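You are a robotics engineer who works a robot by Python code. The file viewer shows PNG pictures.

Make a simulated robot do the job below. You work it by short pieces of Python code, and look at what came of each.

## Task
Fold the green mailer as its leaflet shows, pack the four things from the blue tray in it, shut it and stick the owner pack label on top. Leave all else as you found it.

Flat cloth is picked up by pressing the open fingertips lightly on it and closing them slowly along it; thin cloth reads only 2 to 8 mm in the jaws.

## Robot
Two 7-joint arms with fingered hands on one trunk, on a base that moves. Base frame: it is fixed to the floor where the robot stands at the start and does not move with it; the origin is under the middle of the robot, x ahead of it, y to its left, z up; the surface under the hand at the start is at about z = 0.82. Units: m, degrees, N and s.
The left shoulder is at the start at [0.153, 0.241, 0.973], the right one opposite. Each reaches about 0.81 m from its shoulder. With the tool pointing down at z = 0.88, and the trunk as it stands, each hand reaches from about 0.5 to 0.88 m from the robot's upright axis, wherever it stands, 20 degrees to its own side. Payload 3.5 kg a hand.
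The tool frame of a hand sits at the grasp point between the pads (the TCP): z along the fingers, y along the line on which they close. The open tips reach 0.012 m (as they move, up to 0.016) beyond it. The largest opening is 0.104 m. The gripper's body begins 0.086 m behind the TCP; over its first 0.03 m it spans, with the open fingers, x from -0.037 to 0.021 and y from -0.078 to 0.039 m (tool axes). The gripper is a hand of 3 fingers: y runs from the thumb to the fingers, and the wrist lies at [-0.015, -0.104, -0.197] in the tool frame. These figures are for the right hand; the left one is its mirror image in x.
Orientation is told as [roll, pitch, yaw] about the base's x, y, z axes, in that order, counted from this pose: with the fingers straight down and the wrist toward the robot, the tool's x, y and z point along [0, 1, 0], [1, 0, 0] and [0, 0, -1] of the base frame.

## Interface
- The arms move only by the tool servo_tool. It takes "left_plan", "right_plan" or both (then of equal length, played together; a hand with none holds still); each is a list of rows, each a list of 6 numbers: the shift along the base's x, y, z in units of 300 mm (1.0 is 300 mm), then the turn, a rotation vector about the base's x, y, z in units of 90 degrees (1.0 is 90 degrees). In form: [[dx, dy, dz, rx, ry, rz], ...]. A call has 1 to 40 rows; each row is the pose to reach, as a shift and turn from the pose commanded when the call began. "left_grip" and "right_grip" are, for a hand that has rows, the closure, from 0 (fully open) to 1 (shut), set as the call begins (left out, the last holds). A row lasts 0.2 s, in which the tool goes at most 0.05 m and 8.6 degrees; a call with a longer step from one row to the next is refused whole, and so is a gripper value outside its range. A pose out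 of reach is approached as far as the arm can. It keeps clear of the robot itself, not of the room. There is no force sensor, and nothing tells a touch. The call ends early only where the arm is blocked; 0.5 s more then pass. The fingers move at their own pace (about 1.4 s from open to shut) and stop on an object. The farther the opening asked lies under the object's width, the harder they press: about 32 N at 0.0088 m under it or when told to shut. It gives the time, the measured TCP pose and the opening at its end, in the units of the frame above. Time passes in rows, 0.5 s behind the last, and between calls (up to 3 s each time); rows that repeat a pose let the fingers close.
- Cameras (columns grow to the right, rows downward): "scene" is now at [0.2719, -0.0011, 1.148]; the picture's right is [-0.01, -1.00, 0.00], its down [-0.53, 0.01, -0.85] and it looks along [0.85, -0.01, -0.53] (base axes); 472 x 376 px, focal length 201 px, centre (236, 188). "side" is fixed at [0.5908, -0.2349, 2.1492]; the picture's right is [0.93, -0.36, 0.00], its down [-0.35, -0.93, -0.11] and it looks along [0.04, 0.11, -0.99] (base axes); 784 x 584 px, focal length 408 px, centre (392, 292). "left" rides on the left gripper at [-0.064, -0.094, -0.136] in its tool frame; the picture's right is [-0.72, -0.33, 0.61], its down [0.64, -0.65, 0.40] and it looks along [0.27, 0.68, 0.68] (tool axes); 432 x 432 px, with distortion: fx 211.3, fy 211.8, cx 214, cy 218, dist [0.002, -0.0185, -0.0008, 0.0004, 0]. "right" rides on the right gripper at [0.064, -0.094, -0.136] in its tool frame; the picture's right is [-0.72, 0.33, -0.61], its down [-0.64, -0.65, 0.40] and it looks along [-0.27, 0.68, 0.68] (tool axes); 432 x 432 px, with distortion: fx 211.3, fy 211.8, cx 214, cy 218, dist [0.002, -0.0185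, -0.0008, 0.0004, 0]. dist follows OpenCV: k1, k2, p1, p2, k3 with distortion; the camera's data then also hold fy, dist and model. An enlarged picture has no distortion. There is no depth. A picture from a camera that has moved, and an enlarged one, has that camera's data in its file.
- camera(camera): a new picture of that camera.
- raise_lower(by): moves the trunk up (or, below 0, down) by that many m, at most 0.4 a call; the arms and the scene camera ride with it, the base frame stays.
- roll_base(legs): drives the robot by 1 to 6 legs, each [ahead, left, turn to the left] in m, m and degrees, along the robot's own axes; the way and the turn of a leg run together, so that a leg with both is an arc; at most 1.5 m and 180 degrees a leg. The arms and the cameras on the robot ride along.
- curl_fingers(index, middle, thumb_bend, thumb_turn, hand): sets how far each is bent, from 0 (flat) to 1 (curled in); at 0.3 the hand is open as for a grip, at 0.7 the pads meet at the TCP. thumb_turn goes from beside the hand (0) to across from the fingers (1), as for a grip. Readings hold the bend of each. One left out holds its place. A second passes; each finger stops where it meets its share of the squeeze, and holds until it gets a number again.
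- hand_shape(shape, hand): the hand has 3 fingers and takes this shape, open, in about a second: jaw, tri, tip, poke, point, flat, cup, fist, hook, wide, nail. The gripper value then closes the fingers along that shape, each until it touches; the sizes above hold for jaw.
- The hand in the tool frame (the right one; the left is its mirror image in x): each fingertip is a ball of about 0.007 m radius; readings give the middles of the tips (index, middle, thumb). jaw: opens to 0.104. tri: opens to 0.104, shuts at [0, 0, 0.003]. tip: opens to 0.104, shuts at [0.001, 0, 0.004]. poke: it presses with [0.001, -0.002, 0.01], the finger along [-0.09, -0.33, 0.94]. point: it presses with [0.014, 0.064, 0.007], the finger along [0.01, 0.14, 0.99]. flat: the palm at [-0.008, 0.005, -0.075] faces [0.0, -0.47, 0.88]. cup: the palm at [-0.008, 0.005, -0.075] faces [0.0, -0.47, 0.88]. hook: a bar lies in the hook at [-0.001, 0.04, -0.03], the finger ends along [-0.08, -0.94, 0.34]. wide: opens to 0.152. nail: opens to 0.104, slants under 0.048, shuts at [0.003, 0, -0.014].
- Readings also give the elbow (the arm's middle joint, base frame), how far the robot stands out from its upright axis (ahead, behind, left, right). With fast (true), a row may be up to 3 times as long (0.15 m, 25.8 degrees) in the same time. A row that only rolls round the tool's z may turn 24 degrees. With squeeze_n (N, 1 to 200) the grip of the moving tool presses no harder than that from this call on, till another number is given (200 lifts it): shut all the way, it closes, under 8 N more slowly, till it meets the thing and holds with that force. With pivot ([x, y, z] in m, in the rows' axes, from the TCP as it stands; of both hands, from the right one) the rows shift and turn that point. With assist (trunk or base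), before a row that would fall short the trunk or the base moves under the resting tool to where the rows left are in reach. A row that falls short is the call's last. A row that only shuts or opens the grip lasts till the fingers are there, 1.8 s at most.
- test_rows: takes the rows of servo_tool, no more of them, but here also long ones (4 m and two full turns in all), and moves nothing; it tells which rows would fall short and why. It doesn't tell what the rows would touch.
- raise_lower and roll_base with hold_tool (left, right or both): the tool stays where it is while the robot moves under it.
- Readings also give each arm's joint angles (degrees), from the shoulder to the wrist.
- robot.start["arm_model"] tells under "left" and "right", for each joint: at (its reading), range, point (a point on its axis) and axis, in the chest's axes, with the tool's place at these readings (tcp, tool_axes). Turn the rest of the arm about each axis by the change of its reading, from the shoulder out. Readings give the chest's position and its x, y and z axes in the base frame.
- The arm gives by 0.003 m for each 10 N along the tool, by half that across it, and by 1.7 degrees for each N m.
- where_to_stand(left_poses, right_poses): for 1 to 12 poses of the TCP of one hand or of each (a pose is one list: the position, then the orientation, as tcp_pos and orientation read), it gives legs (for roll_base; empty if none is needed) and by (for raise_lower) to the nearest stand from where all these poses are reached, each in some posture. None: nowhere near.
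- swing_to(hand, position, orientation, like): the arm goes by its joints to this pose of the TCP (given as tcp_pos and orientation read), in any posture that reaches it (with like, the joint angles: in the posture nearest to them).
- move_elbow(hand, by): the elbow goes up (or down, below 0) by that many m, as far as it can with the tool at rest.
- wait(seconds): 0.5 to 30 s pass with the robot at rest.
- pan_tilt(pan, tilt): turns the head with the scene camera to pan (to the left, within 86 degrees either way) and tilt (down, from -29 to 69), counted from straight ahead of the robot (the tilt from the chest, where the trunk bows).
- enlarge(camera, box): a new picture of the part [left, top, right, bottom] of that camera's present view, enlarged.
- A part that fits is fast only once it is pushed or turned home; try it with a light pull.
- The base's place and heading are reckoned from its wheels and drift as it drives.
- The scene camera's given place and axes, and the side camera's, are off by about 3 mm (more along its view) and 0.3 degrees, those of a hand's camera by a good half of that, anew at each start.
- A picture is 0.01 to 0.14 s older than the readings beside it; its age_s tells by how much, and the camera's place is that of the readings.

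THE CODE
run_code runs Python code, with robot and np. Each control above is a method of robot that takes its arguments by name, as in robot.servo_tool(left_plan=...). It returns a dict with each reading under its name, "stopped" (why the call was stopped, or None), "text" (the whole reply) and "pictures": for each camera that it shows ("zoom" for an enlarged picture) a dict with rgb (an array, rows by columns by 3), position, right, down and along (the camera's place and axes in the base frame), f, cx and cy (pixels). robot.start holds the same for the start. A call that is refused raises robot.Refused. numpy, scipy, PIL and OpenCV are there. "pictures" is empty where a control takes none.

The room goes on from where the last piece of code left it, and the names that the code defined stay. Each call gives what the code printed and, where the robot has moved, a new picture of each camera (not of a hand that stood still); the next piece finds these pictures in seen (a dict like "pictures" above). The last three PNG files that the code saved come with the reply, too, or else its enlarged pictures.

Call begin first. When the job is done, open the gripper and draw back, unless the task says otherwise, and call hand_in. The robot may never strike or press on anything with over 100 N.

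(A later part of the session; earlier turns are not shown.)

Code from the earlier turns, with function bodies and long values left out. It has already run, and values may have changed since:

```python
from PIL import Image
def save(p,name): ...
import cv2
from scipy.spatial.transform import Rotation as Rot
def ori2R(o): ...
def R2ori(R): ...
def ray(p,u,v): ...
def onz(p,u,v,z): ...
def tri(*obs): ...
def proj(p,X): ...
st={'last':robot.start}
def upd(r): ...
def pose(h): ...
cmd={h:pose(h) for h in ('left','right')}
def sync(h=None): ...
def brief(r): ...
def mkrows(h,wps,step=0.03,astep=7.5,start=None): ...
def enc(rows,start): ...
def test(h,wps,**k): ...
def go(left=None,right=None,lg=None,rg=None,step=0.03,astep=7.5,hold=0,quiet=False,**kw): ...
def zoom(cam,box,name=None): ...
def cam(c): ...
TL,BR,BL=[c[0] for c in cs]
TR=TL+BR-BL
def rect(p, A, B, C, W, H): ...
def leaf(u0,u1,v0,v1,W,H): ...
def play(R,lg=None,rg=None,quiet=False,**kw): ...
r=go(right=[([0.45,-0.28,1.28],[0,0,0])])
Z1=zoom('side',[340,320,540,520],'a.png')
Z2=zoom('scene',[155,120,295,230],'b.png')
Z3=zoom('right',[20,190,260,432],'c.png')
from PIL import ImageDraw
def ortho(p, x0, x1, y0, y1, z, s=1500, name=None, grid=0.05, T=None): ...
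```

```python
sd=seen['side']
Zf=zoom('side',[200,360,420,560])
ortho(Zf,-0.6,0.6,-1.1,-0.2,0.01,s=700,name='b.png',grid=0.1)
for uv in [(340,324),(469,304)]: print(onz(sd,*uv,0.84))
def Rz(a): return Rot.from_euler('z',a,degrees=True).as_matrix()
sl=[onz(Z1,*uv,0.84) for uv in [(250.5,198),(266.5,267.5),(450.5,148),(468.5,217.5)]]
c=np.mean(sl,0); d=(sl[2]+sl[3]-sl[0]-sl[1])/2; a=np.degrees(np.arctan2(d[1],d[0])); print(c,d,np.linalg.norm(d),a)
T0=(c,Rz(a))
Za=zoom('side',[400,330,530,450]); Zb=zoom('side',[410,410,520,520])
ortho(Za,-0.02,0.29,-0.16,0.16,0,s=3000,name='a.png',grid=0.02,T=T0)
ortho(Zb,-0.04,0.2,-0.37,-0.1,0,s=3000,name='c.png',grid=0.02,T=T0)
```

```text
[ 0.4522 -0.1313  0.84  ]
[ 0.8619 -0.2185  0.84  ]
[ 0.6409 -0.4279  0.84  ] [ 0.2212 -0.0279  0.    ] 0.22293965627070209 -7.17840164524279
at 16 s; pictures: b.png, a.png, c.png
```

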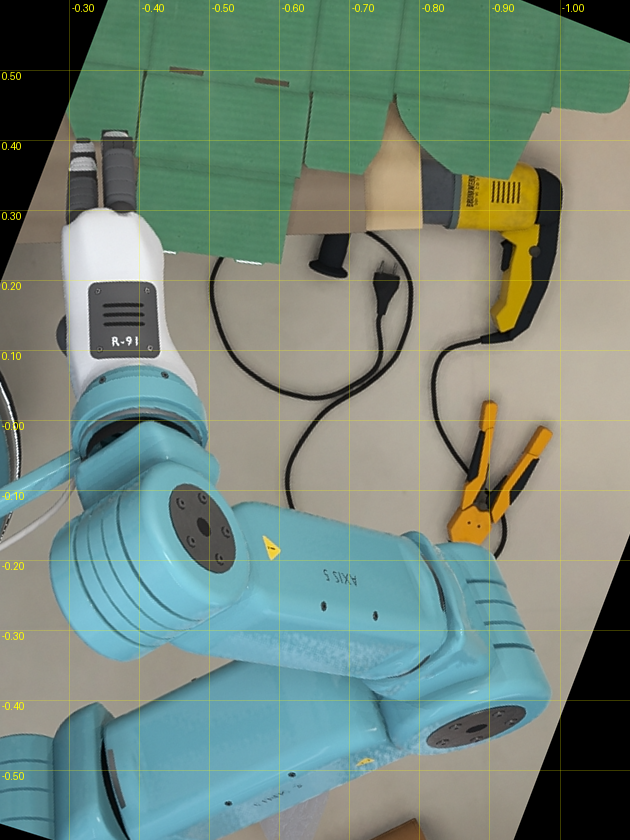

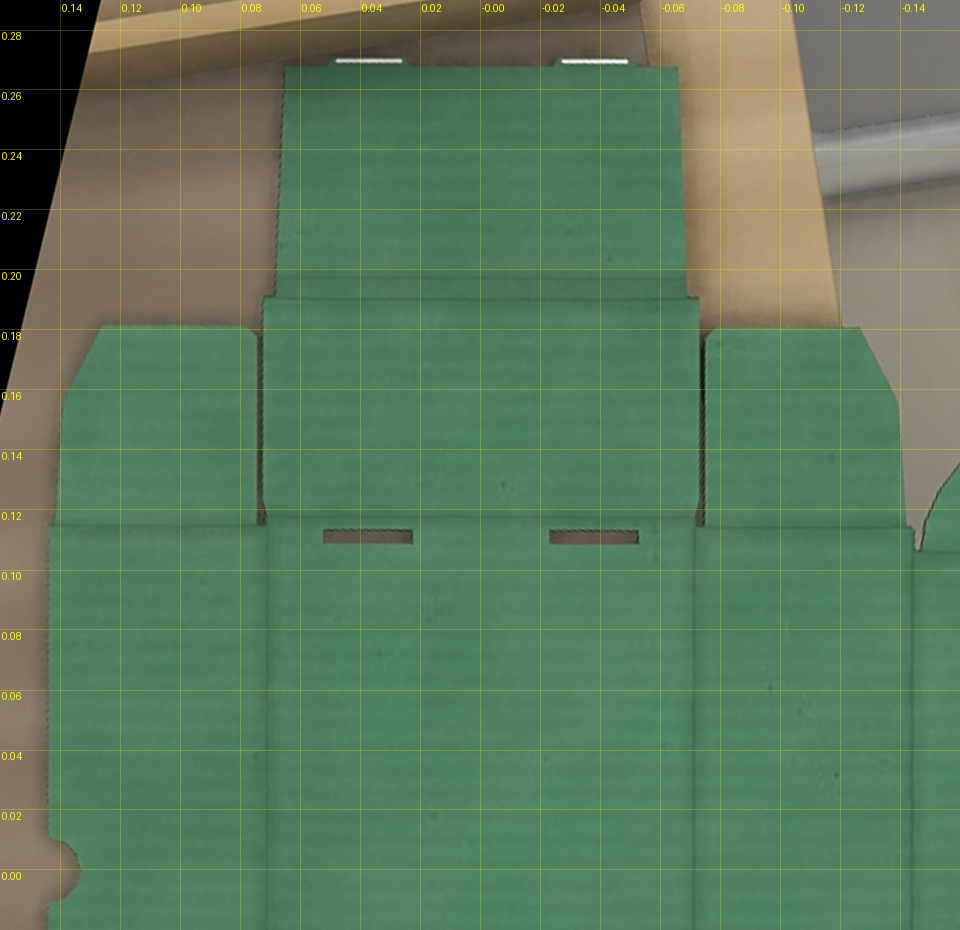

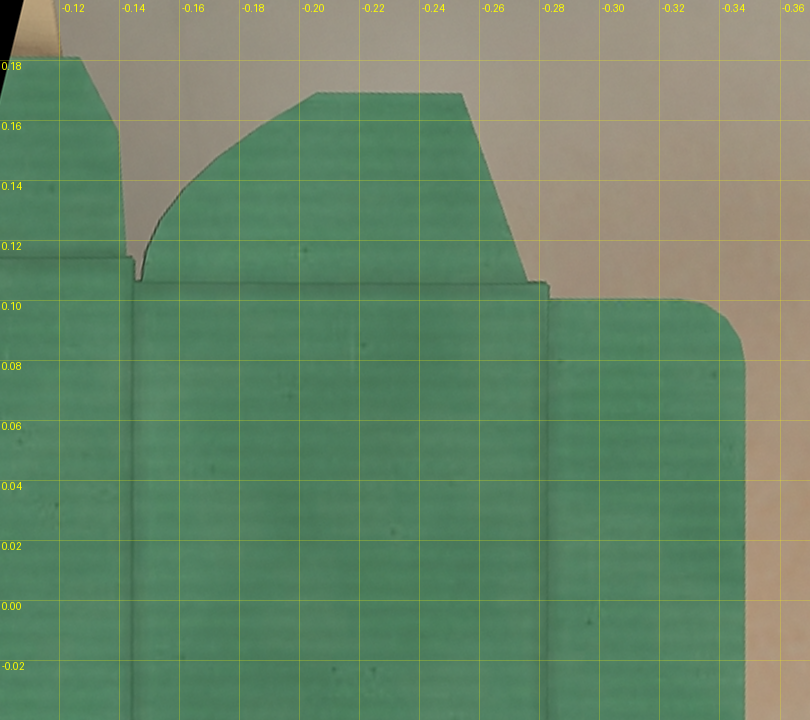

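```python
r=go(right=[([0.50,-0.28,1.33],[0,0,42])])
r=upd(robot.pan_tilt(pan=-40,tilt=0))
def handview(h,name=None,s=2000,y0=-0.12,y1=0.14,z0=-0.16,z1=0.04,camn='scene',x=0.0):
    p,R=pose(h); c=cam(camn)
    f=lambda y,z:p+R@np.array([x,y,z])
    m=proj(c,np.array([f(y0,z0),f(y1,z0),f(y0,z1),f(y1,z1)]))
    H,W=c['rgb'].shape[:2]
    zz=zoom(camn,[max(0,m[:,0].min()),max(0,m[:,1].min()),min(W,m[:,0].max()),min(H,m[:,1].max())])
    im=Image.fromarray(rect(zz,f(y0,z0),f(y1,z0),f(y0,z1),int((y1-y0)*s),int((z1-z0)*s)))
    d=ImageDraw.Draw(im,'RGBA')
    for y in np.arange(y0,y1,0.02): d.line([(y-y0)*s,0,(y-y0)*s,im.size[1]],fill=(255,0,0,50)); d.text(((y-y0)*s,0),'%d'%round(y*1000),fill=(255,0,0,255))
    for z in np.arange(z0,z1,0.02): d.line([0,(z-z0)*s,im.size[0],(z-z0)*s],fill=(255,0,0,50)); d.text((0,(z-z0)*s),'%d'%round(z*1000),fill=(255,0,0,255))
    if name: d.text((60,20),name,fill=(0,0,255,255))
    return np.array(im)
ims=[]
for shp in ['jaw','poke','point','flat','hook','nail']:
    r=upd(robot.hand_shape(shape=shp,hand='right')); r=upd(robot.wait(seconds=0.5))
    print(shp,r['right_bend'],r['right_fingertips'])
    ims.append(handview('right',shp))
Image.fromarray(np.vstack([np.hstack(ims[:3]),np.hstack(ims[3:])])).save('a.png')
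```

```text
t=17.9 stopped=None
 left [0.5497 0.2701 1.3604] [ -0.1   0.  -10.1] w=0.1037 q=[ 119.7   29.6  -45.8   62.1   65.5 -112.7   15.1]
 right [ 0.4999 -0.2796  1.3308] [ 0.1 -0.3 42.4] w=0.1033 q=[ 123.2   45.5  -62.    71.7  101.5 -102.3   -5.6]
jaw [0.3, 0.3, 0.3, 0.97] [[0.0057, 0.0577, 0.003], [-0.0107, 0.0588, 0.0038], [-0.0008, -0.0593, 0.0026]]
poke [0.71, 0.93, 1.0, 0.98] [[0.0019, 0.0012, 0.0033], [-0.0097, -0.0039, -0.0467], [0.0075, -0.0022, -0.0396]]
point [0.29, 1.0, 0.99, 0.87] [[0.0127, 0.0622, -0.0007], [-0.0106, -0.0074, -0.0568], [0.0184, 0.0313, -0.0269]]
flat [0.0, 0.0, 0.32, 0.0] [[0.0112, 0.0969, -0.0234], [-0.0105, 0.1061, -0.0195], [0.0406, 0.0554, -0.0473]]
hook [0.6, 0.52, 0.76, 0.13] [[0.0081, 0.0327, -0.0168], [-0.0097, 0.0371, -0.0102], [0.0486, 0.0487, -0.0418]]
nail [0.31, 0.93, 0.16, 0.97] [[0.0001, 0.0587, 0.0017], [-0.0088, -0.0029, -0.0474], [0.0001, -0.0606, 0.0011]]
at 32 s; pictures: scene, right, side, a.png
```

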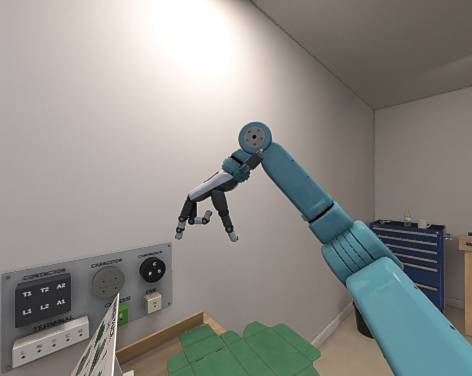

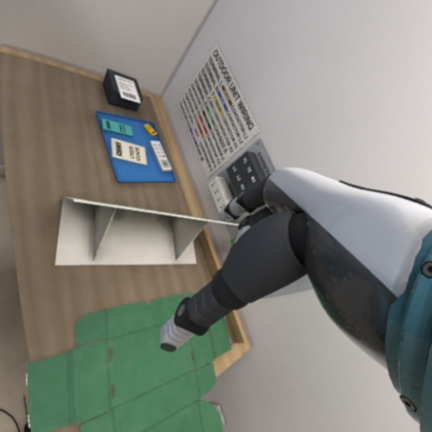

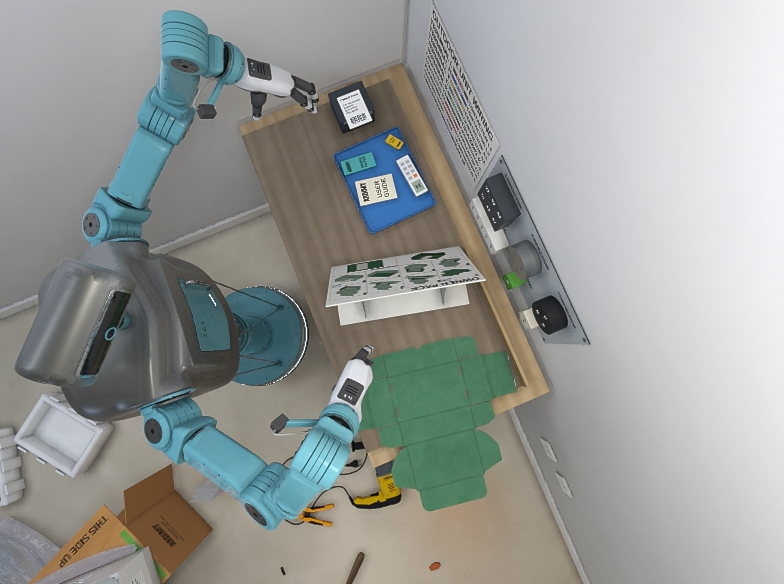

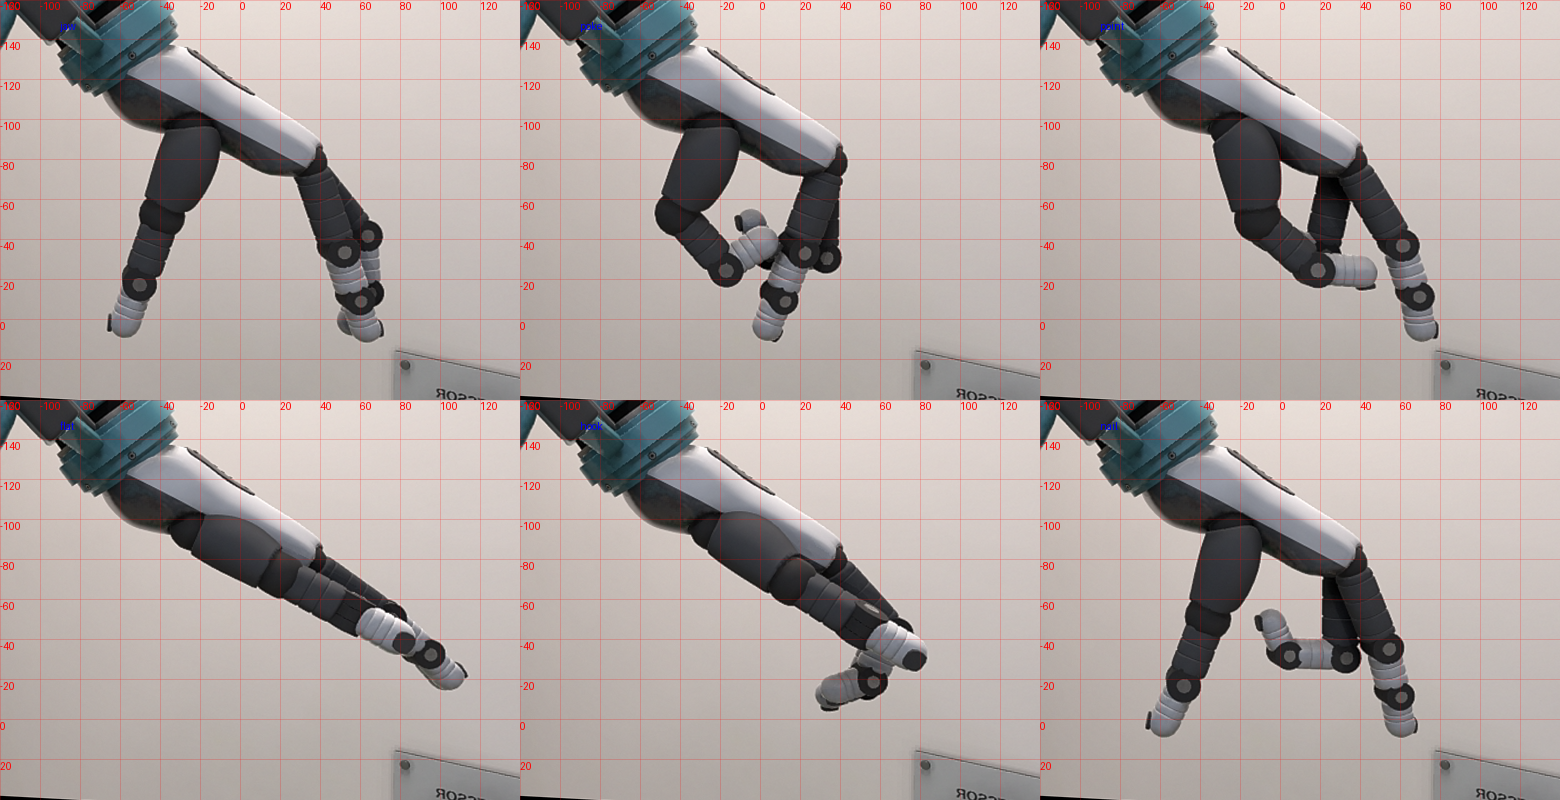

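```python
from scipy.optimize import least_squares
AM=robot.start['arm_model']
def chest(r=None):
    r=r or st['last']; return np.array(r['chest position'],float),np.array(r['chest axes'],float).T
def rodr(ax,a):
    K=np.array([[0,-ax[2],ax[1]],[ax[2],0,-ax[0]],[-ax[1],ax[0],0]]); return np.eye(3)+np.sin(a)*K+(1-np.cos(a))*K@K
MD={h:dict(at=np.array(AM[h]['at']),pt=np.array(AM[h]['point']),ax=np.array(AM[h]['axis'])/np.linalg.norm(AM[h]['axis'],axis=1)[:,None],rng=np.array(AM[h]['range']),tcp=np.array(AM[h]['tcp']),R=Rot.from_matrix(np.array(AM[h]['tool_axes']).T).as_matrix()) for h in AM}
def fk(h,q,ch=None):
    m=MD[h]; c,C=ch or chest(); R=C.copy(); t=c.copy(); pts=[]
    for i in range(7):
        pts.append(R@m['pt'][i]+t)
        Ri=rodr(m['ax'][i],np.radians(q[i]-m['at'][i]))
        t=t+R@(m['pt'][i]-Ri@m['pt'][i]); R=R@Ri
    return R@m['tcp']+t,R@m['R'],np.array(pts)
for h in ('left','right'):
    p,R,pts=fk(h,st['last'][h+'_joint angles']); print(p-pose(h)[0],R2ori(R),pts[3]-st['last'][h+'_elbow'])
def ik(h,p,R,q0,ch=None,w=0.002):
    m=MD[h]; lo,hi=m['rng'][:,0]+2,m['rng'][:,1]-2; q0=np.clip(q0,lo+0.1,hi-0.1)
    def f(q):
        pp,RR,_=fk(h,q,ch)
        return np.r_[(pp-p)*100,Rot.from_matrix(RR@R.T).as_rotvec()*20,(q-q0)*w]
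    s=least_squares(f,q0,bounds=(lo,hi),max_nfev=60)
    return s.x,np.linalg.norm(s.fun[:6])
def iks(h,p,R,ch=None,n=14,seed=0):
    m=MD[h]; g=np.random.default_rng(seed); out=[]
    for i in range(n):
        q0=np.r_[g.uniform(20,140),g.uniform(0,80),g.uniform(-90,30),g.uniform(40,120),g.uniform(-150,150),g.uniform(-100,100),g.uniform(-150,150)]
        q,e=ik(h,p,R,q0,ch)
        if e<0.2: out.append((round(float(np.min(np.minimum(q-m['rng'][:,0],m['rng'][:,1]-q))),0),q.round(0),fk(h,q,ch)[2][3].round(2)))
    return sorted(out,key=lambda x:-x[0])
r=upd(robot.hand_shape(shape='flat',hand='right'))
r=upd(robot.hand_shape(shape='flat',hand='left'))
r=upd(robot.pan_tilt(pan=0,tilt=45))
r=upd(robot.roll_base(legs=[[-0.04,-0.29,0],[0,0,-12]])); sync(); print(r['text'])
```

```text
[-0.0002 -0.0001 -0.001 ] [ -0.092    0.1312 -10.1282] [-0.002  -0.0014  0.0028]
[-0.0005  0.0009 -0.0004] [-0.0139 -0.2571 42.1128] [-0.0019  0.0019  0.0016]
time_s: 39.6
left_tcp_pos: [0.5554, -0.1483, 1.3602]
left_orientation: [0.0, 0.1, -22.4]
left_grip_width: 0.0
left_shape: flat
left_bend: [0.0, 0.0, 0.32, 0.0]
left_fingertips: [[-0.0106, 0.0961, -0.0239], [0.0111, 0.1054, -0.0184], [-0.0403, 0.0566, -0.0467]]
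left_joint angles: [119.7, 29.5, -45.9, 62.0, 65.4, -112.7, 15.0]
left_elbow: [0.3431, 0.0026, 1.3251]
right_tcp_pos: [0.3896, -0.6737, 1.3293]
right_orientation: [0.1, -0.4, 29.9]
right_grip_width: 0.0
right_shape: flat
right_bend: [0.0, 0.0, 0.32, 0.0]
right_fingertips: [[0.0111, 0.0959, -0.024], [-0.0107, 0.1063, -0.0203], [0.0403, 0.0572, -0.0476]]
right_joint angles: [123.1, 45.6, -61.9, 71.9, 101.4, -102.1, -5.3]
right_elbow: [0.126, -0.7775, 1.3178]
trunk travel left (down, up): [-0.299, 0.455]
robot x, y, heading: [-0.0374, -0.2966, -12.3]
stands out: [0.667, 0.24, 0.445, 0.511]
chest position: [0.0057, -0.3031, 1.2052]
chest axes: [[0.969, -0.2112, -0.1279], [0.213, 0.9771, 0.0008], [0.1248, -0.028, 0.9918]]
head pan, tilt: [0.1, 45.0]
at 40 s; pictures: scene, right, left, side
```

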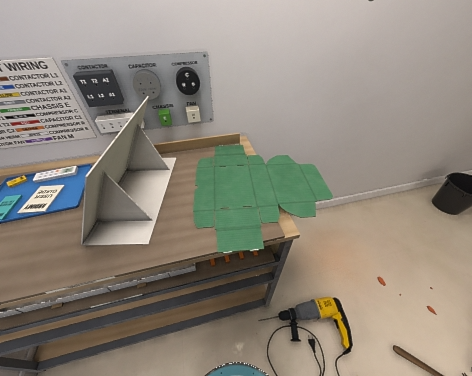

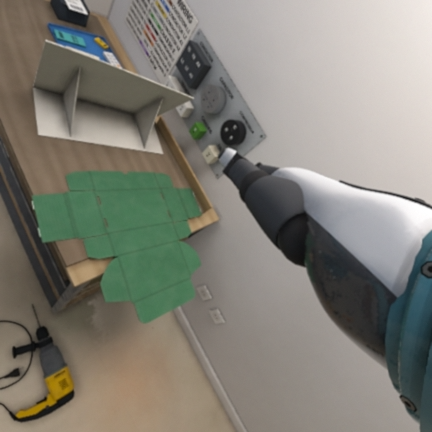

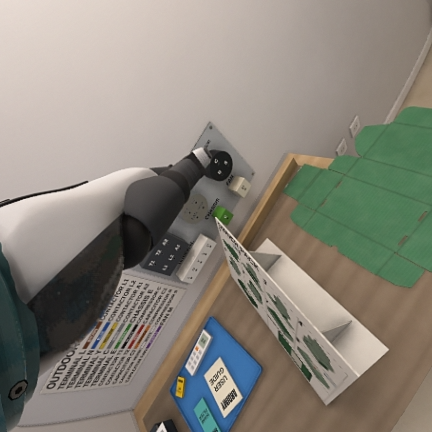

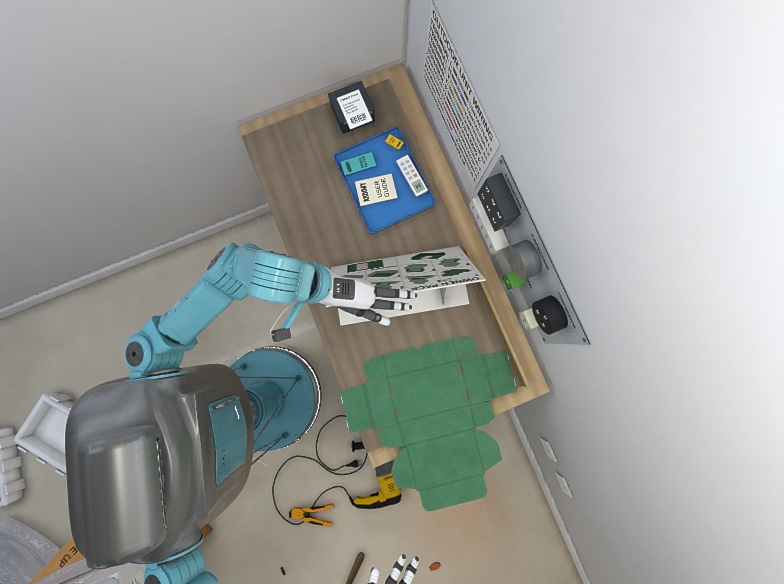

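```python
U,V,HH=0.1175,0.0713,0.0725
def Rax(ax,a): return rodr(np.array(ax,float),np.radians(a))
def comp(A,B): return (A[0]+A[1]@B[0],A[1]@B[1])
def tf(T,P): return np.asarray(P,float)@T[1].T+T[0]
def itf(T,P): return (np.asarray(P,float)-T[0])@T[1]
def hinge(pt,ax,a):
    R=Rax(ax,a); pt=np.array([pt[0],pt[1],0.]); return (pt-R@pt,R)
def P3(l): return np.array([[a,b,0.] for a,b in l])
def panels(T,A):
    g=lambda k:A.get(k,0.); out={}
    out['base']=(T,P3([(-U,-V),(U,-V),(U,V),(-U,V)]))
    F=comp(T,hinge((0,V),(1,0,0),g('F'))); B=comp(T,hinge((0,-V),(-1,0,0),g('B')))
    out['F']=(F,P3([(-.1147,V),(.1147,V),(.1147,.144),(-.1147,.144)]))
    out['B']=(B,P3([(-.1147,-V),(.1147,-V),(.1147,-.144),(-.1147,-.144)]))
    Ld=comp(B,hinge((0,-.144),(-1,0,0),g('L')))
    out['L']=(Ld,P3([(-.106,-.144),(.106,-.144),(.106,-.282),(-.106,-.282)]))
    out['T']=(comp(Ld,hinge((0,-.282),(-1,0,0),g('T'))),P3([(-.1,-.282),(.1,-.282),(.1,-.329),(.094,-.343),(.08,-.349),(-.08,-.349),(-.094,-.343),(-.1,-.329)]))
    for s,n in ((1,'p'),(-1,'m')):
        ax=(0,-s,0); M=lambda l:P3([(s*a,b) for a,b in l])
        ear=[(.1147,.0745),(.178,.0745),(.181,.078),(.181,.126),(.157,.139),(.1147,.142)]
        out['EF'+n]=(comp(F,hinge((s*.1147,0),ax,g('EF'+n))),M(ear))
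        out['EB'+n]=(comp(B,hinge((s*.1147,0),ax,g('EB'+n))),M([(a,-b) for a,b in ear]))
        So=comp(T,hinge((s*U,0),ax,g('S'+n))); out['S'+n]=(So,M([(U,-.0725),(.19,-.0725),(.19,.0725),(U,.0725)]))
        Sr=comp(So,hinge((s*.19,0),ax,g('I'+n)/2)); out['R'+n]=(Sr,M([(.19,-.0685),(.197,-.0685),(.197,.0685),(.19,.0685)]))
        out['I'+n]=(comp(Sr,hinge((s*.197,0),ax,g('I'+n)/2)),M([(.197,-.068),(.2675,-.0655),(.2675,.0655),(.197,.068)]))
        out['D'+n]=(comp(Ld,hinge((s*.106,0),ax,g('D'+n))),M([(.106,-.147),(.125,-.153),(.14,-.164),(.155,-.183),(.169,-.206),(.169,-.254),(.106,-.276)]))
        for t,k in ((1,'f'),(-1,'b')):
            out['slot'+n+k]=(T,M([(.109,t*.023),(.1135,t*.023),(.1135,t*.052),(.109,t*.052)]))
    return out
def overlay(p,T,A,name=None,sc=2,only=None,col=(255,0,255,150)):
    im=Image.fromarray(np.asarray(p['rgb']).astype(np.uint8)); im=im.resize((int(im.size[0]*sc),int(im.size[1]*sc)),Image.BICUBIC)
    d=ImageDraw.Draw(im,'RGBA')
    for k,(Tk,P) in panels(T,A).items():
        if only and not k.startswith(only): continue
        m=(proj(p,tf(Tk,P))+0.5)*sc-0.5
        d.line([tuple(x) for x in m]+[tuple(m[0])],fill=col)
    if name: im.save(name)
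    return im
def zoomat(c,X,m=6,name=None):
    p=cam(c); q=proj(p,np.array(X)); H,W=p['rgb'].shape[:2]
    return zoom(c,[max(0,q[:,0].min()-m),max(0,q[:,1].min()-m),min(W,q[:,0].max()+m),min(H,q[:,1].max()+m)],name)
def hcat(ims,name):
    ims=[Image.fromarray(np.asarray(i['rgb']).astype(np.uint8)) if isinstance(i,dict) else i for i in ims]
    W=sum(i.size[0] for i in ims);H=max(i.size[1] for i in ims); o=Image.new('RGB',(W,H)); x=0
    for i in ims: o.paste(i,(x,0)); x+=i.size[0]
    o.save(name)
T0=(np.array([0.6409,-0.4279,0.838]),Rz(-7.18))
bx=tf(T0,P3([(-.2,-.15),(.2,-.15),(.2,.15),(-.2,.15)]))
Zs={c:zoomat(c,bx) for c in ('scene','left','right')}
hcat([overlay(Zs[c],T0,{},sc=1.3) for c in Zs],'a.png')
```

```text
at 40 s; pictures: a.png
```

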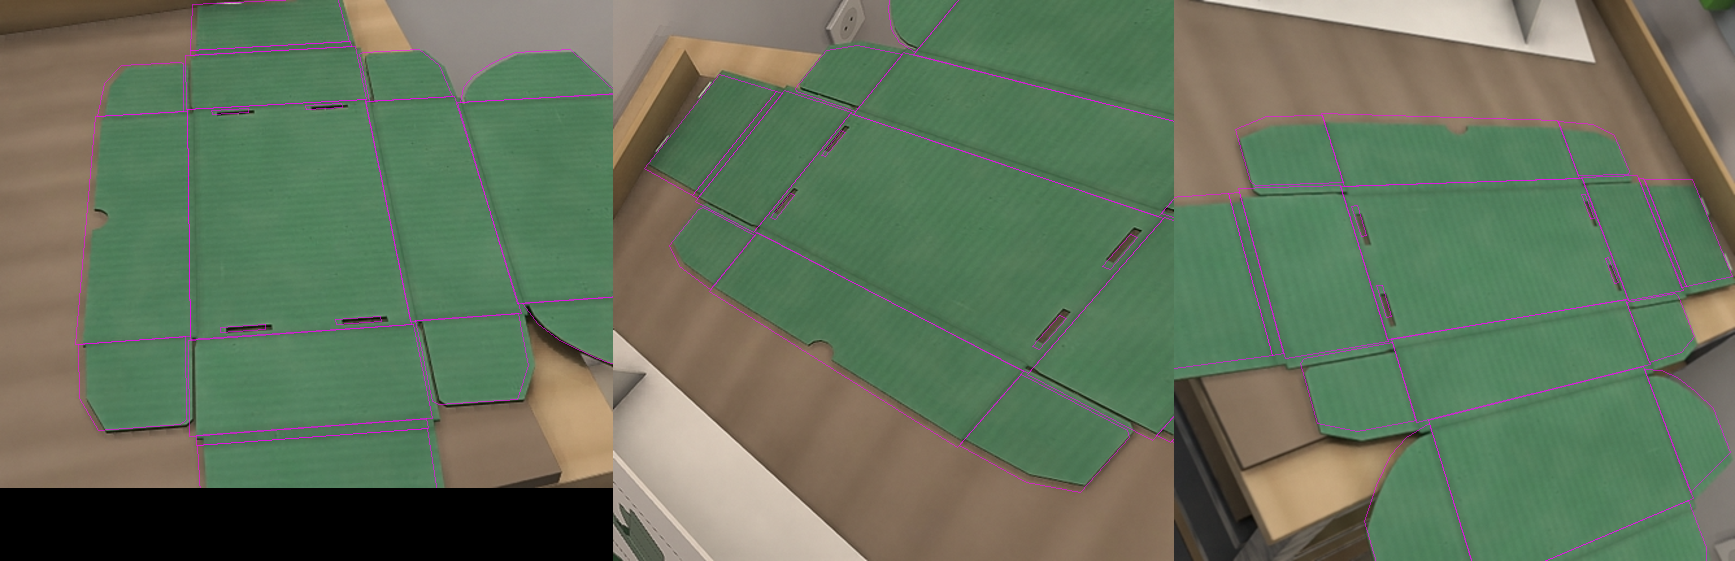

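```python
at_=np.array([0,0.856,0.517]); at_/=np.linalg.norm(at_); nt_=np.array([0,-at_[2],at_[1]]); Bt=np.stack([np.array([1.,0,0]),at_,nt_],1)
def HF(az,el,roll=0):
    az,el=np.radians([az,el]); a=np.array([np.cos(el)*np.cos(az),np.cos(el)*np.sin(az),-np.sin(el)])
    n=np.array([-np.sin(el)*np.cos(az),-np.sin(el)*np.sin(az),-np.cos(el)]); n=Rax(a,roll)@n
    return np.stack([np.cross(a,n),a,n],1)@Bt.T
def mir(h,v): v=np.array(v,float); v[...,0]*=(1 if h=='right' else -1); return v
def chain(*ps):
    o=[]
    for a,b in zip(ps[:-1],ps[1:]):
        a=np.array(a,float);b=np.array(b,float);n=int(np.ceil(np.linalg.norm((b-a)[:3])/8))+1
        o+=list(np.linspace(a,b,n))
    return o
BODY=chain((-15,-104,-197,48),(-15,-62,-142,38))+chain((-8,-40,-118,26),(-3,-5,-100,21))+chain((-12,-5,-100,15),(-12,28,-84,13))+chain((8,-5,-100,15),(8,28,-84,13))+chain((10,-85,-150,12),(64,-98,-142,10))+[np.array((66,-100,-142,24.))]
FING={'flat':chain((-11,38,-80,10),(-10.7,106,-20,7.5))+chain((11,35,-78,10),(11,96,-24,7.5))+chain((12,-20,-90,15),(26,10,-70,12),(40,57,-47.6,8)),
 'jaw':chain((-11,38,-80,10),(-11,63,-42,9),(-11,59,4,7.5))+chain((8,35,-78,10),(7,52,-33,9),(6,58,3,7.5))+chain((6,-25,-90,16),(3,-40,-52,12),(0,-50,-17,9),(0,-59,2,7.5)),
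 'shut':chain((-11,38,-80,10),(-11,36,-32,9),(-11,7,4,7.5))+chain((8,35,-78,10),(7,22,-33,9),(6,7,4,7.5))+chain((6,-25,-90,16),(3,-32,-52,12),(0,-20,-17,9),(0,-8,3,7.5)),
 'poke':chain((-11,38,-80,10),(-11,33,-30,9),(-10,5,-32,8),(-10,-4,-47,7.5))+chain((8,35,-78,10),(5,22,-33,9),(2,1,3,7.5))+chain((6,-25,-90,16),(5,-42,-52,12),(6,-18,-24,9),(7.5,-2,-40,7.5)),
 'point':chain((-11,38,-80,10),(-11,25,-30,9),(-10,-2,-40,8),(-10,-7,-57,7.5))+chain((8,35,-78,10),(11,58,-37,9),(12.7,62,-1,7.5))+chain((6,-25,-90,16),(12,-14,-50,12),(16,14,-26,9),(18,31,-27,7.5))}
TIP={'flat':np.array([-0.0107,0.106,-0.020]),'poke':np.array([0.0019,0.0012,0.0033]),'point':np.array([0.0127,0.0622,-0.0007]),'jaw':np.zeros(3),'shut':np.zeros(3)}
def tp(h,shape,X,R): return (np.array(X,float)-R@mir(h,TIP[shape]),R)
def tipof(h,k=1):
    p,R=pose(h); return p+R@np.array(st['last'][h+'_fingertips'][k])
def spheres(h,shape,p,R,q=None,ch=None):
    S_=mir(h,np.array(BODY+FING[shape])/1000); P=S_[:,:3]@R.T+p; r=S_[:,3]
    if q is not None:
        pts=fk(h,q,ch)[2]; A=np.r_[np.linspace(pts[1],pts[3],9),np.linspace(pts[3],pts[5],9)]
        P=np.r_[P,A]; r=np.r_[r,np.full(9,0.058),np.full(9,0.05)]
    return P,r
def dbox(P,T,lo,hi):
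    L=itf(T,P); d=np.maximum(np.array(lo)-L,L-np.array(hi)); return np.linalg.norm(np.maximum(d,0),axis=1)+np.minimum(d.max(1),0)
def dpoly(P,T,poly):
    L=itf(T,P); Q=poly[:,:2]; A=Q; B=np.roll(Q,-1,0); e=B-A
    w=L[:,None,:2]-A[None]; t=np.clip((w*e).sum(-1)/(e*e).sum(-1),0,1); d=np.linalg.norm(w-t[...,None]*e,axis=-1).min(1)
    cr=e[None,:,0]*w[...,1]-e[None,:,1]*w[...,0]; ins=(cr>=0).all(1)|(cr<=0).all(1)
    return np.hypot(np.where(ins,0,d),L[:,2])
TT=(np.array([0.396,-0.590,0.]),Rz(1.3))
ex=(TL-TR)/np.linalg.norm(TL-TR); ey=(TL-BL); ey-=ex*(ex@ey); Lh=np.linalg.norm(ey); ey/=Lh
TLf=(BR,np.stack([ex,ey,np.cross(ex,ey)],1))
ZB=0.836
ENV={'table':(TT,(0,0,0),(0.61,1.24,0.821)),'board':(TT,(0,0.055,0.8),(0.54,1.17,ZB)),'fence':(TT,(0.525,0.055,0.8),(0.54,1.17,0.88)),'wall':(TT,(0.58,-2,0),(1,2,3)),
     'leaflet':(TLf,(-0.005,0,-0.004),(0.425,Lh+0.005,0.004)),'leafbase':((np.array([0.4522,-0.1313,0.]),Rz(-12)),(0,0,0.8),(0.42,0.19,0.845))}
def clear(h,shape,p,R,q=None,box=None,ch=None,thr=0.02):
    P,r=spheres(h,shape,p,R,q,ch); o={}
    for k,(T,lo,hi) in ENV.items(): o[k]=(dbox(P,T,lo,hi)-r).min()
    if box is not None:
        for k,(Tk,Q) in panels(*box).items():
            if not k.startswith('slot'): o[k]=(dpoly(P,Tk,Q)-r).min()-0.001
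    return {k:int(round(v*1000)) for k,v in o.items() if v<thr}
def arm2arm(a,b):
    (P,r),(Q,s)=a,b; return int(1000*(np.linalg.norm(P[:,None]-Q[None],axis=-1)-r[:,None]-s[None]).min())
def marg(h,q): m=MD[h]['rng']; return int(np.min(np.minimum(q-m[:,0],m[:,1]-q)))
T0=(np.array([0.641,-0.431,0.838]),Rz(-7.2))
def chestat(z):
    pitch=np.interp(z,[0.9805,1.2055],[21.85,7.4]); x=np.interp(z,[0.9805,1.2055],[0.132,0.044])
    bx_,by_,hd=st['last']['robot x, y, heading']; return (np.array([bx_,by_,0])+Rz(hd)@np.array([x,0,z]),Rz(hd)@Rax((0,1,0),pitch))
def backpose(th,T=T0):
    Tk=panels(T,{'B':th})['L'][0]
    return tp('right','flat',tf(Tk,[-0.075,-0.19,-0.009]),Tk[1]@HF(25,-18,180))
holdL=tp('left','flat',tf(T0,[-0.085,0.0,0.007]),HF(-40,42,0))
for z in (1.0,1.1,1.2):
    ch=chestat(z); print('z',z)
    print(' L',iks('left',*holdL,ch,n=6)[:2])
    for th in (0,60,120): print(' R',th,iks('right',*backpose(th),ch,n=8)[:3])
for th in (0,30,60,90,120,135): print(th,clear('right','flat',*backpose(th),box=(T0,{'B':th})),clear('left','flat',*holdL,box=(T0,{'B':th})),arm2arm(spheres('right','flat',*backpose(th)),spheres('left','flat',*holdL)))
```

```text
z 1.0
 L [(18.0, array([ 152.,   22., -123.,  117.,   95.,  -48.,   63.]), array([ 0.39, -0.05,  1.17])), (2.0, array([  86.,   17.,  -49.,  117., -124.,  113., -133.]), array([ 0.44, -0.08,  0.89]))]
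 R 0 [(40.0, array([  47.,   56.,  -68.,  104., -115.,  -65.,  -19.]), array([ 0.09, -0.81,  0.83])), (40.0, array([  64.,   58.,  -89.,  104., -107.,  -74.,  -23.]), array([ 0.12, -0.82,  0.86])), (29.0, array([  15.,    6.,    6.,  104.,  -33.,   44., -126.]), array([ 0.04, -0.59,  0.69]))]
 R 60 [(12.0, array([ 99.,  76., -85., 132., 135.,   8.,  77.]), array([ 0.09, -0.86,  0.98])), (12.0, array([  44.,   -5.,   19.,  132., -115.,   88.,  -80.]), array([ 0.2 , -0.58,  0.73])), (12.0, array([  39.,   39.,   -5.,  132., -106.,   42.,  -62.]), array([ 0.11, -0.77,  0.78]))]
 R 120 [(18.0, array([  99.,   21.,  -56.,  126., -130.,   93.,  -47.]), array([ 0.31, -0.71,  0.95])), (18.0, array([111.,  27., -68., 126.,  56., -83., 141.]), array([ 0.3 , -0.73,  1.  ])), (18.0, array([ 111.,   28.,  -69.,  126., -124.,   82.,  -39.]), array([ 0.3 , -0.73,  1.01]))]
z 1.1
 L [(33.0, array([  88.,   28.,  -78.,  109., -123.,   82., -129.]), array([ 0.4 , -0.03,  1.02])), (16.0, array([  67.,   19.,  -53.,  109., -137.,   99., -143.]), array([ 0.37, -0.06,  0.93]))]
 R 0 [(33.0, array([  51.,   41.,  -87.,   71., -114.,  -82.,   -9.]), array([ 0.12, -0.76,  0.9 ])), (26.0, array([  19.,    3.,    8.,   71.,  -30.,   65., -137.]), array([ 0.06, -0.58,  0.8 ])), (24.0, array([  19.,    1.,   11.,   71.,  -34.,   66., -135.]), array([ 0.07, -0.58,  0.8 ]))]
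 R 60 [(26.0, array([ 103.,   65., -116.,  118.,   87.,   26.,  118.]), array([ 0.11, -0.84,  1.08])), (26.0, array([  43.,   59.,  -42.,  118.,  -47.,    6., -123.]), array([ 0.06, -0.82,  0.95])), (26.0, array([ 26.,  39., -14., 118., -89.,  30., -93.]), array([ 0.05, -0.75,  0.87]))]
 R 120 [(22.0, array([ 84.,  27., -68., 122.,  38., -77., 132.]), array([ 0.25, -0.72,  1.01])), (22.0, array([  92.,   30.,  -78.,  122., -140.,   71.,  -41.]), array([ 0.25, -0.73,  1.04])), (22.0, array([ 101.,   31.,  -87.,  122., -139.,   66.,  -34.]), array([ 0.25, -0.74,  1.08]))]
z 1.2
 L [(34.0, array([  73.,   24.,  -84.,   93., -130.,   68., -135.]), array([ 0.36, -0.04,  1.08])), (18.0, array([  53.,   17.,  -55.,   93., -146.,   83., -153.]), array([ 0.31, -0.06,  1.  ]))]
 R 0 []
 R 60 [(45.0, array([  73.,   54., -102.,   96., -114.,  -32.,  -48.]), array([ 0.1 , -0.81,  1.11])), (44.0, array([  20.,   27.,  -15.,   96.,  -70.,   35., -128.]), array([ 0.03, -0.69,  0.94])), (39.0, array([  18.,   16.,   -3.,   96.,  -84.,   47., -124.]), array([ 0.03, -0.64,  0.92]))]
 R 120 [(34.0, array([ 62.,  26., -69., 110.,  26., -63., 124.]), array([ 0.18, -0.7 ,  1.04])), (12.0, array([  75.,   29.,  -83.,  110., -152.,   57.,  -44.]), array([ 0.2 , -0.72,  1.09])), (12.0, array([  75.,   29.,  -84.,  110., -152.,   57.,  -43.]), array([ 0.2 , -0.72,  1.09]))]
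0 {'table': 17, 'L': 1, 'Dm': 14} {'table': 17, 'board': 2, 'base': -1, 'Sm': 10} 165
30 {'L': 0, 'Dm': 14} {'table': 17, 'board': 2, 'base': -1, 'Sm': 10} 157
60 {'L': 0, 'Dm': 14} {'table': 17, 'board': 2, 'base': -1, 'Sm': 10} 134
90 {'L': 0, 'Dm': 14} {'table': 17, 'board': 2, 'base': -1, 'Sm': 10} 103
120 {'L': 0, 'Dm': 14} {'table': 17, 'board': 2, 'base': -1, 'EBm': 14, 'Sm': 10} 38
135 {'L': 1, 'Dm': 14} {'table': 17, 'board': 2, 'base': -1, 'B': 13, 'L': 17, 'EBm': -3, 'Sm': 10, 'Dm': -16} -21
at 40 s; pictures: none, as the robot has not moved
```

```python
def curq(h): return np.array(st['last'][h+'_joint angles'],float)
def sim(h,shape,wps,q=None,box=None,start=None,step=0.03,astep=8,thr=0.02,every=False):
    q=curq(h) if q is None else np.array(q,float); worst={}; mm=999; me=0
    rows=mkrows(h,wps,step,astep,start)
    for i,(p,R) in enumerate(rows):
        q,e=ik(h,p,R,q); me=max(me,e); mm=min(mm,marg(h,q))
        c=clear(h,shape,p,R,q,box(i/(len(rows)-1+1e-9)) if callable(box) else box,thr=thr)
        if every: print(i,q.round(0),round(e,2),c)
        for k,v in c.items(): worst[k]=min(worst.get(k,999),v)
    print(h,'rows',len(rows),'ikerr %.2f'%me,'margin',mm,'q_end',q.round(0),worst); return q
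def swing(h,pr,like=None):
    a=dict(hand=h,position=[float(x) for x in pr[0]],orientation=[float(x) for x in R2ori(pr[1])])
    if like is not None: a['like']=[float(x) for x in like]
    r=upd(robot.swing_to(**a)); sync(h)
    if r['stopped']: print(r['text'])
    else: cmd[h]=(np.array(pr[0],float),pr[1]) if np.linalg.norm(pose(h)[0]-pr[0])<0.004 else pose(h)
    brief(r); return r
def sh(pr,d): return (pr[0]+np.array(d,float),pr[1])
r=upd(robot.roll_base(legs=[[0,0,7]])); sync()
r=upd(robot.raise_lower(by=-0.085)); sync(); brief(r); print(r['chest position'],r['robot x, y, heading'])
holdL=tp('left','flat',tf(T0,[-0.085,0.0,0.007]),HF(-36,42,0))
sim('left','flat',[(np.array([0.42,-0.30,1.27]),HF(-25,35,0)),sh(holdL,[0,0,0.1]),holdL],box=(T0,{}),thr=0.06)
preR=sh(backpose(0),[-0.12,-0.12,-0.02])
print(preR[0],iks('right',*preR,n=8)[:3])
```

```text
t=42.5 stopped=None
 left [ 0.5318 -0.0768  1.2763] [  0.1  -0.1 -15.4] w=0.0000 q=[ 124.9   33.5  -46.9   70.2   70.6 -115.2   20.5]
 right [ 0.4306 -0.6186  1.2469] [ 0.  -0.5 36.7] w=0.0000 q=[ 116.6   41.9  -37.8   78.9   90.7 -115.     0.9]
[0.0343, -0.3012, 1.1198] [-0.0395, -0.2949, -5.6]
left rows 25 ikerr 0.00 margin 2 q_end [ 88.  15. -84.  97.  57. -77.  51.] {'leaflet': 16, 'board': 2, 'base': -1, 'Sm': 11, 'table': 17, 'B': 50, 'EBm': 54, 'Rm': 52, 'Im': 56}
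[ 0.3321 -0.7705  0.8526] [(30.0, array([   5.,   15.,   29.,   62.,  -23.,   85., -129.]), array([ 0.01, -0.63,  0.83])), (28.0, array([   7.,   13.,   34.,   62.,  -29.,   87., -125.]), array([ 0.02, -0.62,  0.82])), (27.0, array([   8.,   12.,   36.,   62.,  -31.,   88., -124.]), array([ 0.03, -0.62,  0.82]))]
at 42 s; pictures: scene, right, left, side
```

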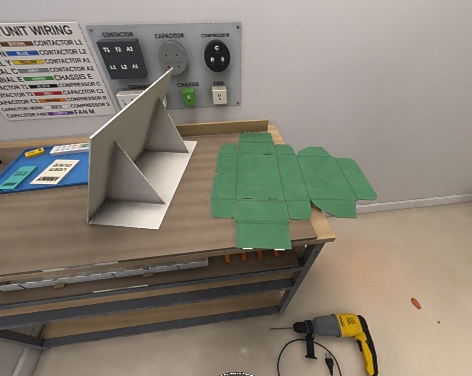

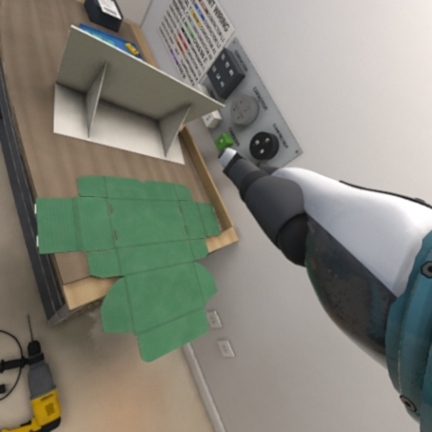

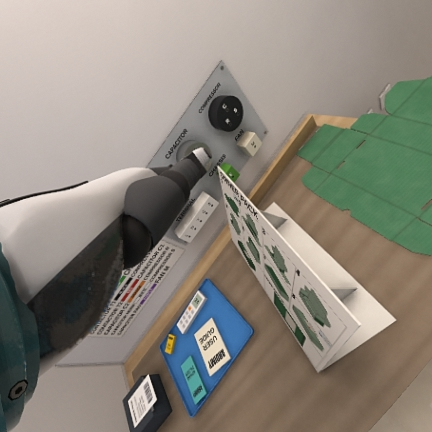

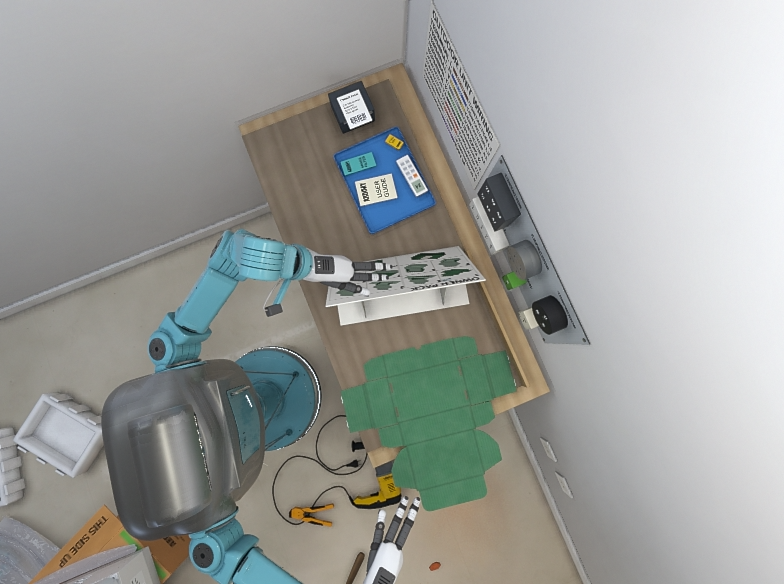

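```python
for az,el in [(-36,42),(-25,42),(-20,35),(-25,50)]:
    holdL=tp('left','flat',tf(T0,[-0.09,0.0,0.007]),HF(az,el,0))
    q=sim('left','flat',[(np.array([0.44,-0.25,1.25]),HF(-25,25,0)),(np.array([0.44,-0.35,1.1]),HF(az,el,0)),sh(holdL,[0,0,0.05]),holdL],box=(T0,{}),thr=0.08)
    print(az,el,fk('left',q)[2][[3,5]],clear('left','flat',*holdL,q,thr=0.1),clear('left','flat',*holdL,box=(T0,{'B':120})))
```

```text
left rows 23 ikerr 0.00 margin 2 q_end [ 84.  15. -79.  98.  53. -81.  50.] {'leaflet': 19, 'base': -1, 'table': 17, 'board': 2, 'B': 50, 'EBm': 53, 'Sm': 7, 'F': 60, 'EFm': 64, 'Rm': 49, 'Im': 53}
-36 42 [[ 0.3651 -0.0407  1.0268]
 [ 0.4142 -0.3143  1.0587]] {'table': 17, 'board': 2, 'leaflet': 38} {'table': 17, 'board': 2, 'base': -1, 'EBm': 11, 'Sm': 7, 'Dm': 18}
left rows 23 ikerr 0.00 margin 2 q_end [ 86.  10. -82.  97.  51. -85.  65.] {'leaflet': 22, 'base': -1, 'table': 17, 'board': 2, 'B': 46, 'EBm': 50, 'Sm': 9, 'F': 62, 'EFm': 66, 'Rm': 52, 'Im': 56}
-25 42 [[ 0.3684 -0.065   1.0353]
 [ 0.3966 -0.3425  1.0587]] {'table': 17, 'board': 2, 'leaflet': 32} {'table': 17, 'board': 2, 'base': -1, 'EBm': 1, 'Sm': 9, 'Dm': 6}
left rows 24 ikerr 0.00 margin 2 q_end [ 85.  10. -87. 101.  41. -85.  76.] {'leaflet': 22, 'board': 2, 'base': -1, 'Sm': 9, 'table': 17, 'B': 45, 'EBm': 43, 'F': 62, 'EFm': 66, 'Rm': 44, 'Im': 47}
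-20 35 [[ 0.3666 -0.0681  1.0289]
 [ 0.3672 -0.3478  1.036 ]] {'table': 17, 'board': 2, 'leaflet': 35} {'table': 17, 'board': 2, 'base': -1, 'EBm': 0, 'Sm': 9, 'Dm': 13}
left rows 23 ikerr 0.00 margin 2 q_end [ 88.   7. -79.  88.  60. -89.  59.] {'leaflet': 18, 'board': 2, 'base': -1, 'Sm': 11, 'table': 17, 'B': 46, 'EBm': 50, 'F': 63, 'EFm': 68, 'Rm': 60, 'Im': 65}
-25 50 [[ 0.3711 -0.0831  1.0482]
 [ 0.4251 -0.3558  1.0807]] {'table': 17, 'board': 2, 'leaflet': 28} {'table': 17, 'board': 2, 'base': -1, 'B': 18, 'EBm': -4, 'Sm': 11, 'Dm': -8}
at 42 s; pictures: none, as the robot has not moved
```

```python
r=upd(robot.roll_base(legs=[[0,0,7]])); sync(); print(r['robot x, y, heading'])
holdL=tp('left','flat',tf(T0,[-0.085,0.0,0.007]),HF(-36,42,0))
w=[(np.array([0.44,-0.22,1.25]),HF(-25,25,0)),(np.array([0.44,-0.35,1.1]),HF(-36,42,0)),sh(holdL,[0,0,0.03])]
sim('left','flat',w,box=(T0,{}),thr=0.08)
test('left',w)
r=go(left=w[:2]); print(r['left_elbow'],clear('left','flat',*pose('left'),curq('left'),thr=0.1))
```

```text
[-0.0406, -0.2951, 1.5]
left rows 23 ikerr 0.00 margin 2 q_end [ 88.   4. -78.  89.  58. -81.  44.] {'leaflet': 38, 'table': 47, 'board': 32, 'base': 29, 'Sm': 37, 'F': 72, 'B': 63, 'EFm': 79, 'EBm': 66, 'Rm': 76, 'Im': 80}
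every row is in reach
left fingertips at the last pose, as now bent (base frame): [[0.536, -0.432, 0.881], [0.556, -0.42, 0.874], [0.491, -0.437, 0.911]]
t=47.1 stopped=None
 left [ 0.4392 -0.3503  1.1001] [  0.   10.9 -36.1] w=0.0000 q=[120.1   4.5 -72.9  83.2  87.9 -91.   43.2]
 right [ 0.4677 -0.5588  1.2454] [-0.1 -0.4 43.6] w=0.0000 q=[ 117.2   41.7  -37.8   78.4   90.7 -115.4    0.8]
[0.3364, -0.0455, 1.2123] {}
at 47 s; pictures: scene, right, left, side
```

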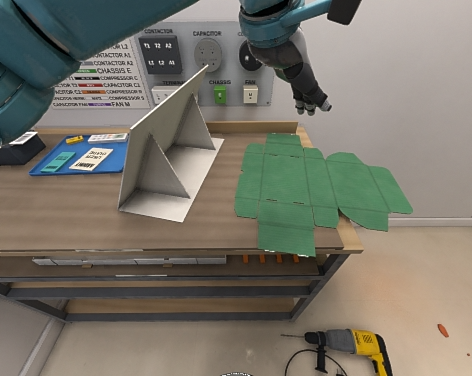

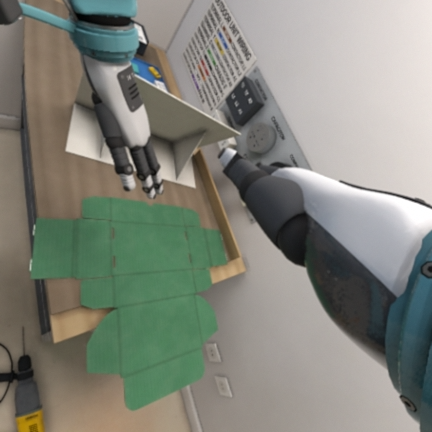

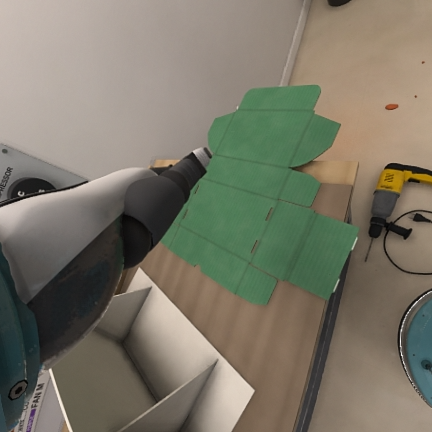

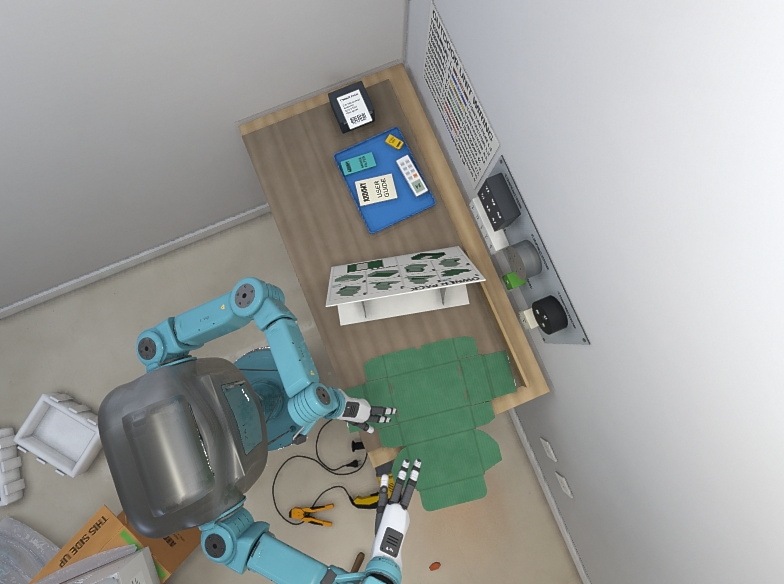

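```python
r=go(left=[sh(holdL,[0,0,0.012])]); print(r['left_elbow'],clear('left','flat',*pose('left'),curq('left'),thr=0.1))
for dz in [0.008,0.005,0.003,0.001,-0.001,-0.003,-0.005]:
    r=go(left=[sh(holdL,[0,0,dz])],quiet=True)
    p,R=pose('left')
    print(dz,'cmd tip z %.4f'%(0.845+dz),'tip',tipof('left'),'err',p-cmd['left'][0],r['left_orientation'],r['left_fingertips'][1],r['left_bend'])
    if tipof('left')[2]-(0.845+dz)>0.003: break
```

```text
t=49.4 stopped=None
 left [ 0.4627 -0.366   0.8573] [  0.   10.9 -36.1] w=0.0000 q=[ 95.7   5.  -90.8  88.   64.4 -70.6  49. ]
 right [ 0.4679 -0.5591  1.2451] [ 0.1 -0.5 43.5] w=0.0000 q=[ 116.4   42.   -37.8   78.9   90.7 -115.     0.8]
[0.3475, -0.0436, 1.081] {'table': 28, 'board': 13, 'leaflet': 37}
0.008 cmd tip z 0.8530 tip [ 0.5552 -0.4193  0.8511] err [-0.0009  0.0004 -0.0003] [0.0, 10.9, -36.1] [0.0111, 0.1054, -0.0184] [0.0, 0.0, 0.32, 0.0]
0.005 cmd tip z 0.8500 tip [ 0.5563 -0.4194  0.8488] err [0.0002 0.0003 0.0004] [0.0, 10.9, -36.1] [0.0111, 0.1054, -0.0184] [0.0, 0.0, 0.32, 0.0]
0.003 cmd tip z 0.8480 tip [ 0.5558 -0.4212  0.8459] err [-0.0003 -0.0015 -0.0007] [0.0, 10.8, -36.1] [0.0111, 0.1054, -0.0184] [0.0, 0.0, 0.32, 0.0]
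0.001 cmd tip z 0.8460 tip [ 0.5558 -0.4184  0.8448] err [-0.0003  0.0013  0.0002] [0.0, 10.8, -36.1] [0.0111, 0.1054, -0.0184] [0.0, 0.0, 0.32, 0.0]
-0.001 cmd tip z 0.8440 tip [ 0.5567 -0.4194  0.8415] err [ 0.0006  0.0003 -0.0009] [0.0, 10.9, -36.1] [0.0111, 0.1054, -0.0184] [0.0, 0.0, 0.32, 0.0]
-0.003 cmd tip z 0.8420 tip [ 0.5563 -0.4197  0.841 ] err [ 0.0002 -0.      0.0004] [0.0, 10.8, -36.1] [0.0111, 0.1054, -0.0184] [0.0, 0.0, 0.32, 0.0]
-0.005 cmd tip z 0.8400 tip [ 0.5582 -0.4203  0.8407] err [ 0.0007  0.0003 -0.0001] [0.0, 10.8, -36.0] [0.011, 0.1067, -0.0209] [0.0, 0.0, 0.32, 0.0]
at 54 s; pictures: scene, left, side
```

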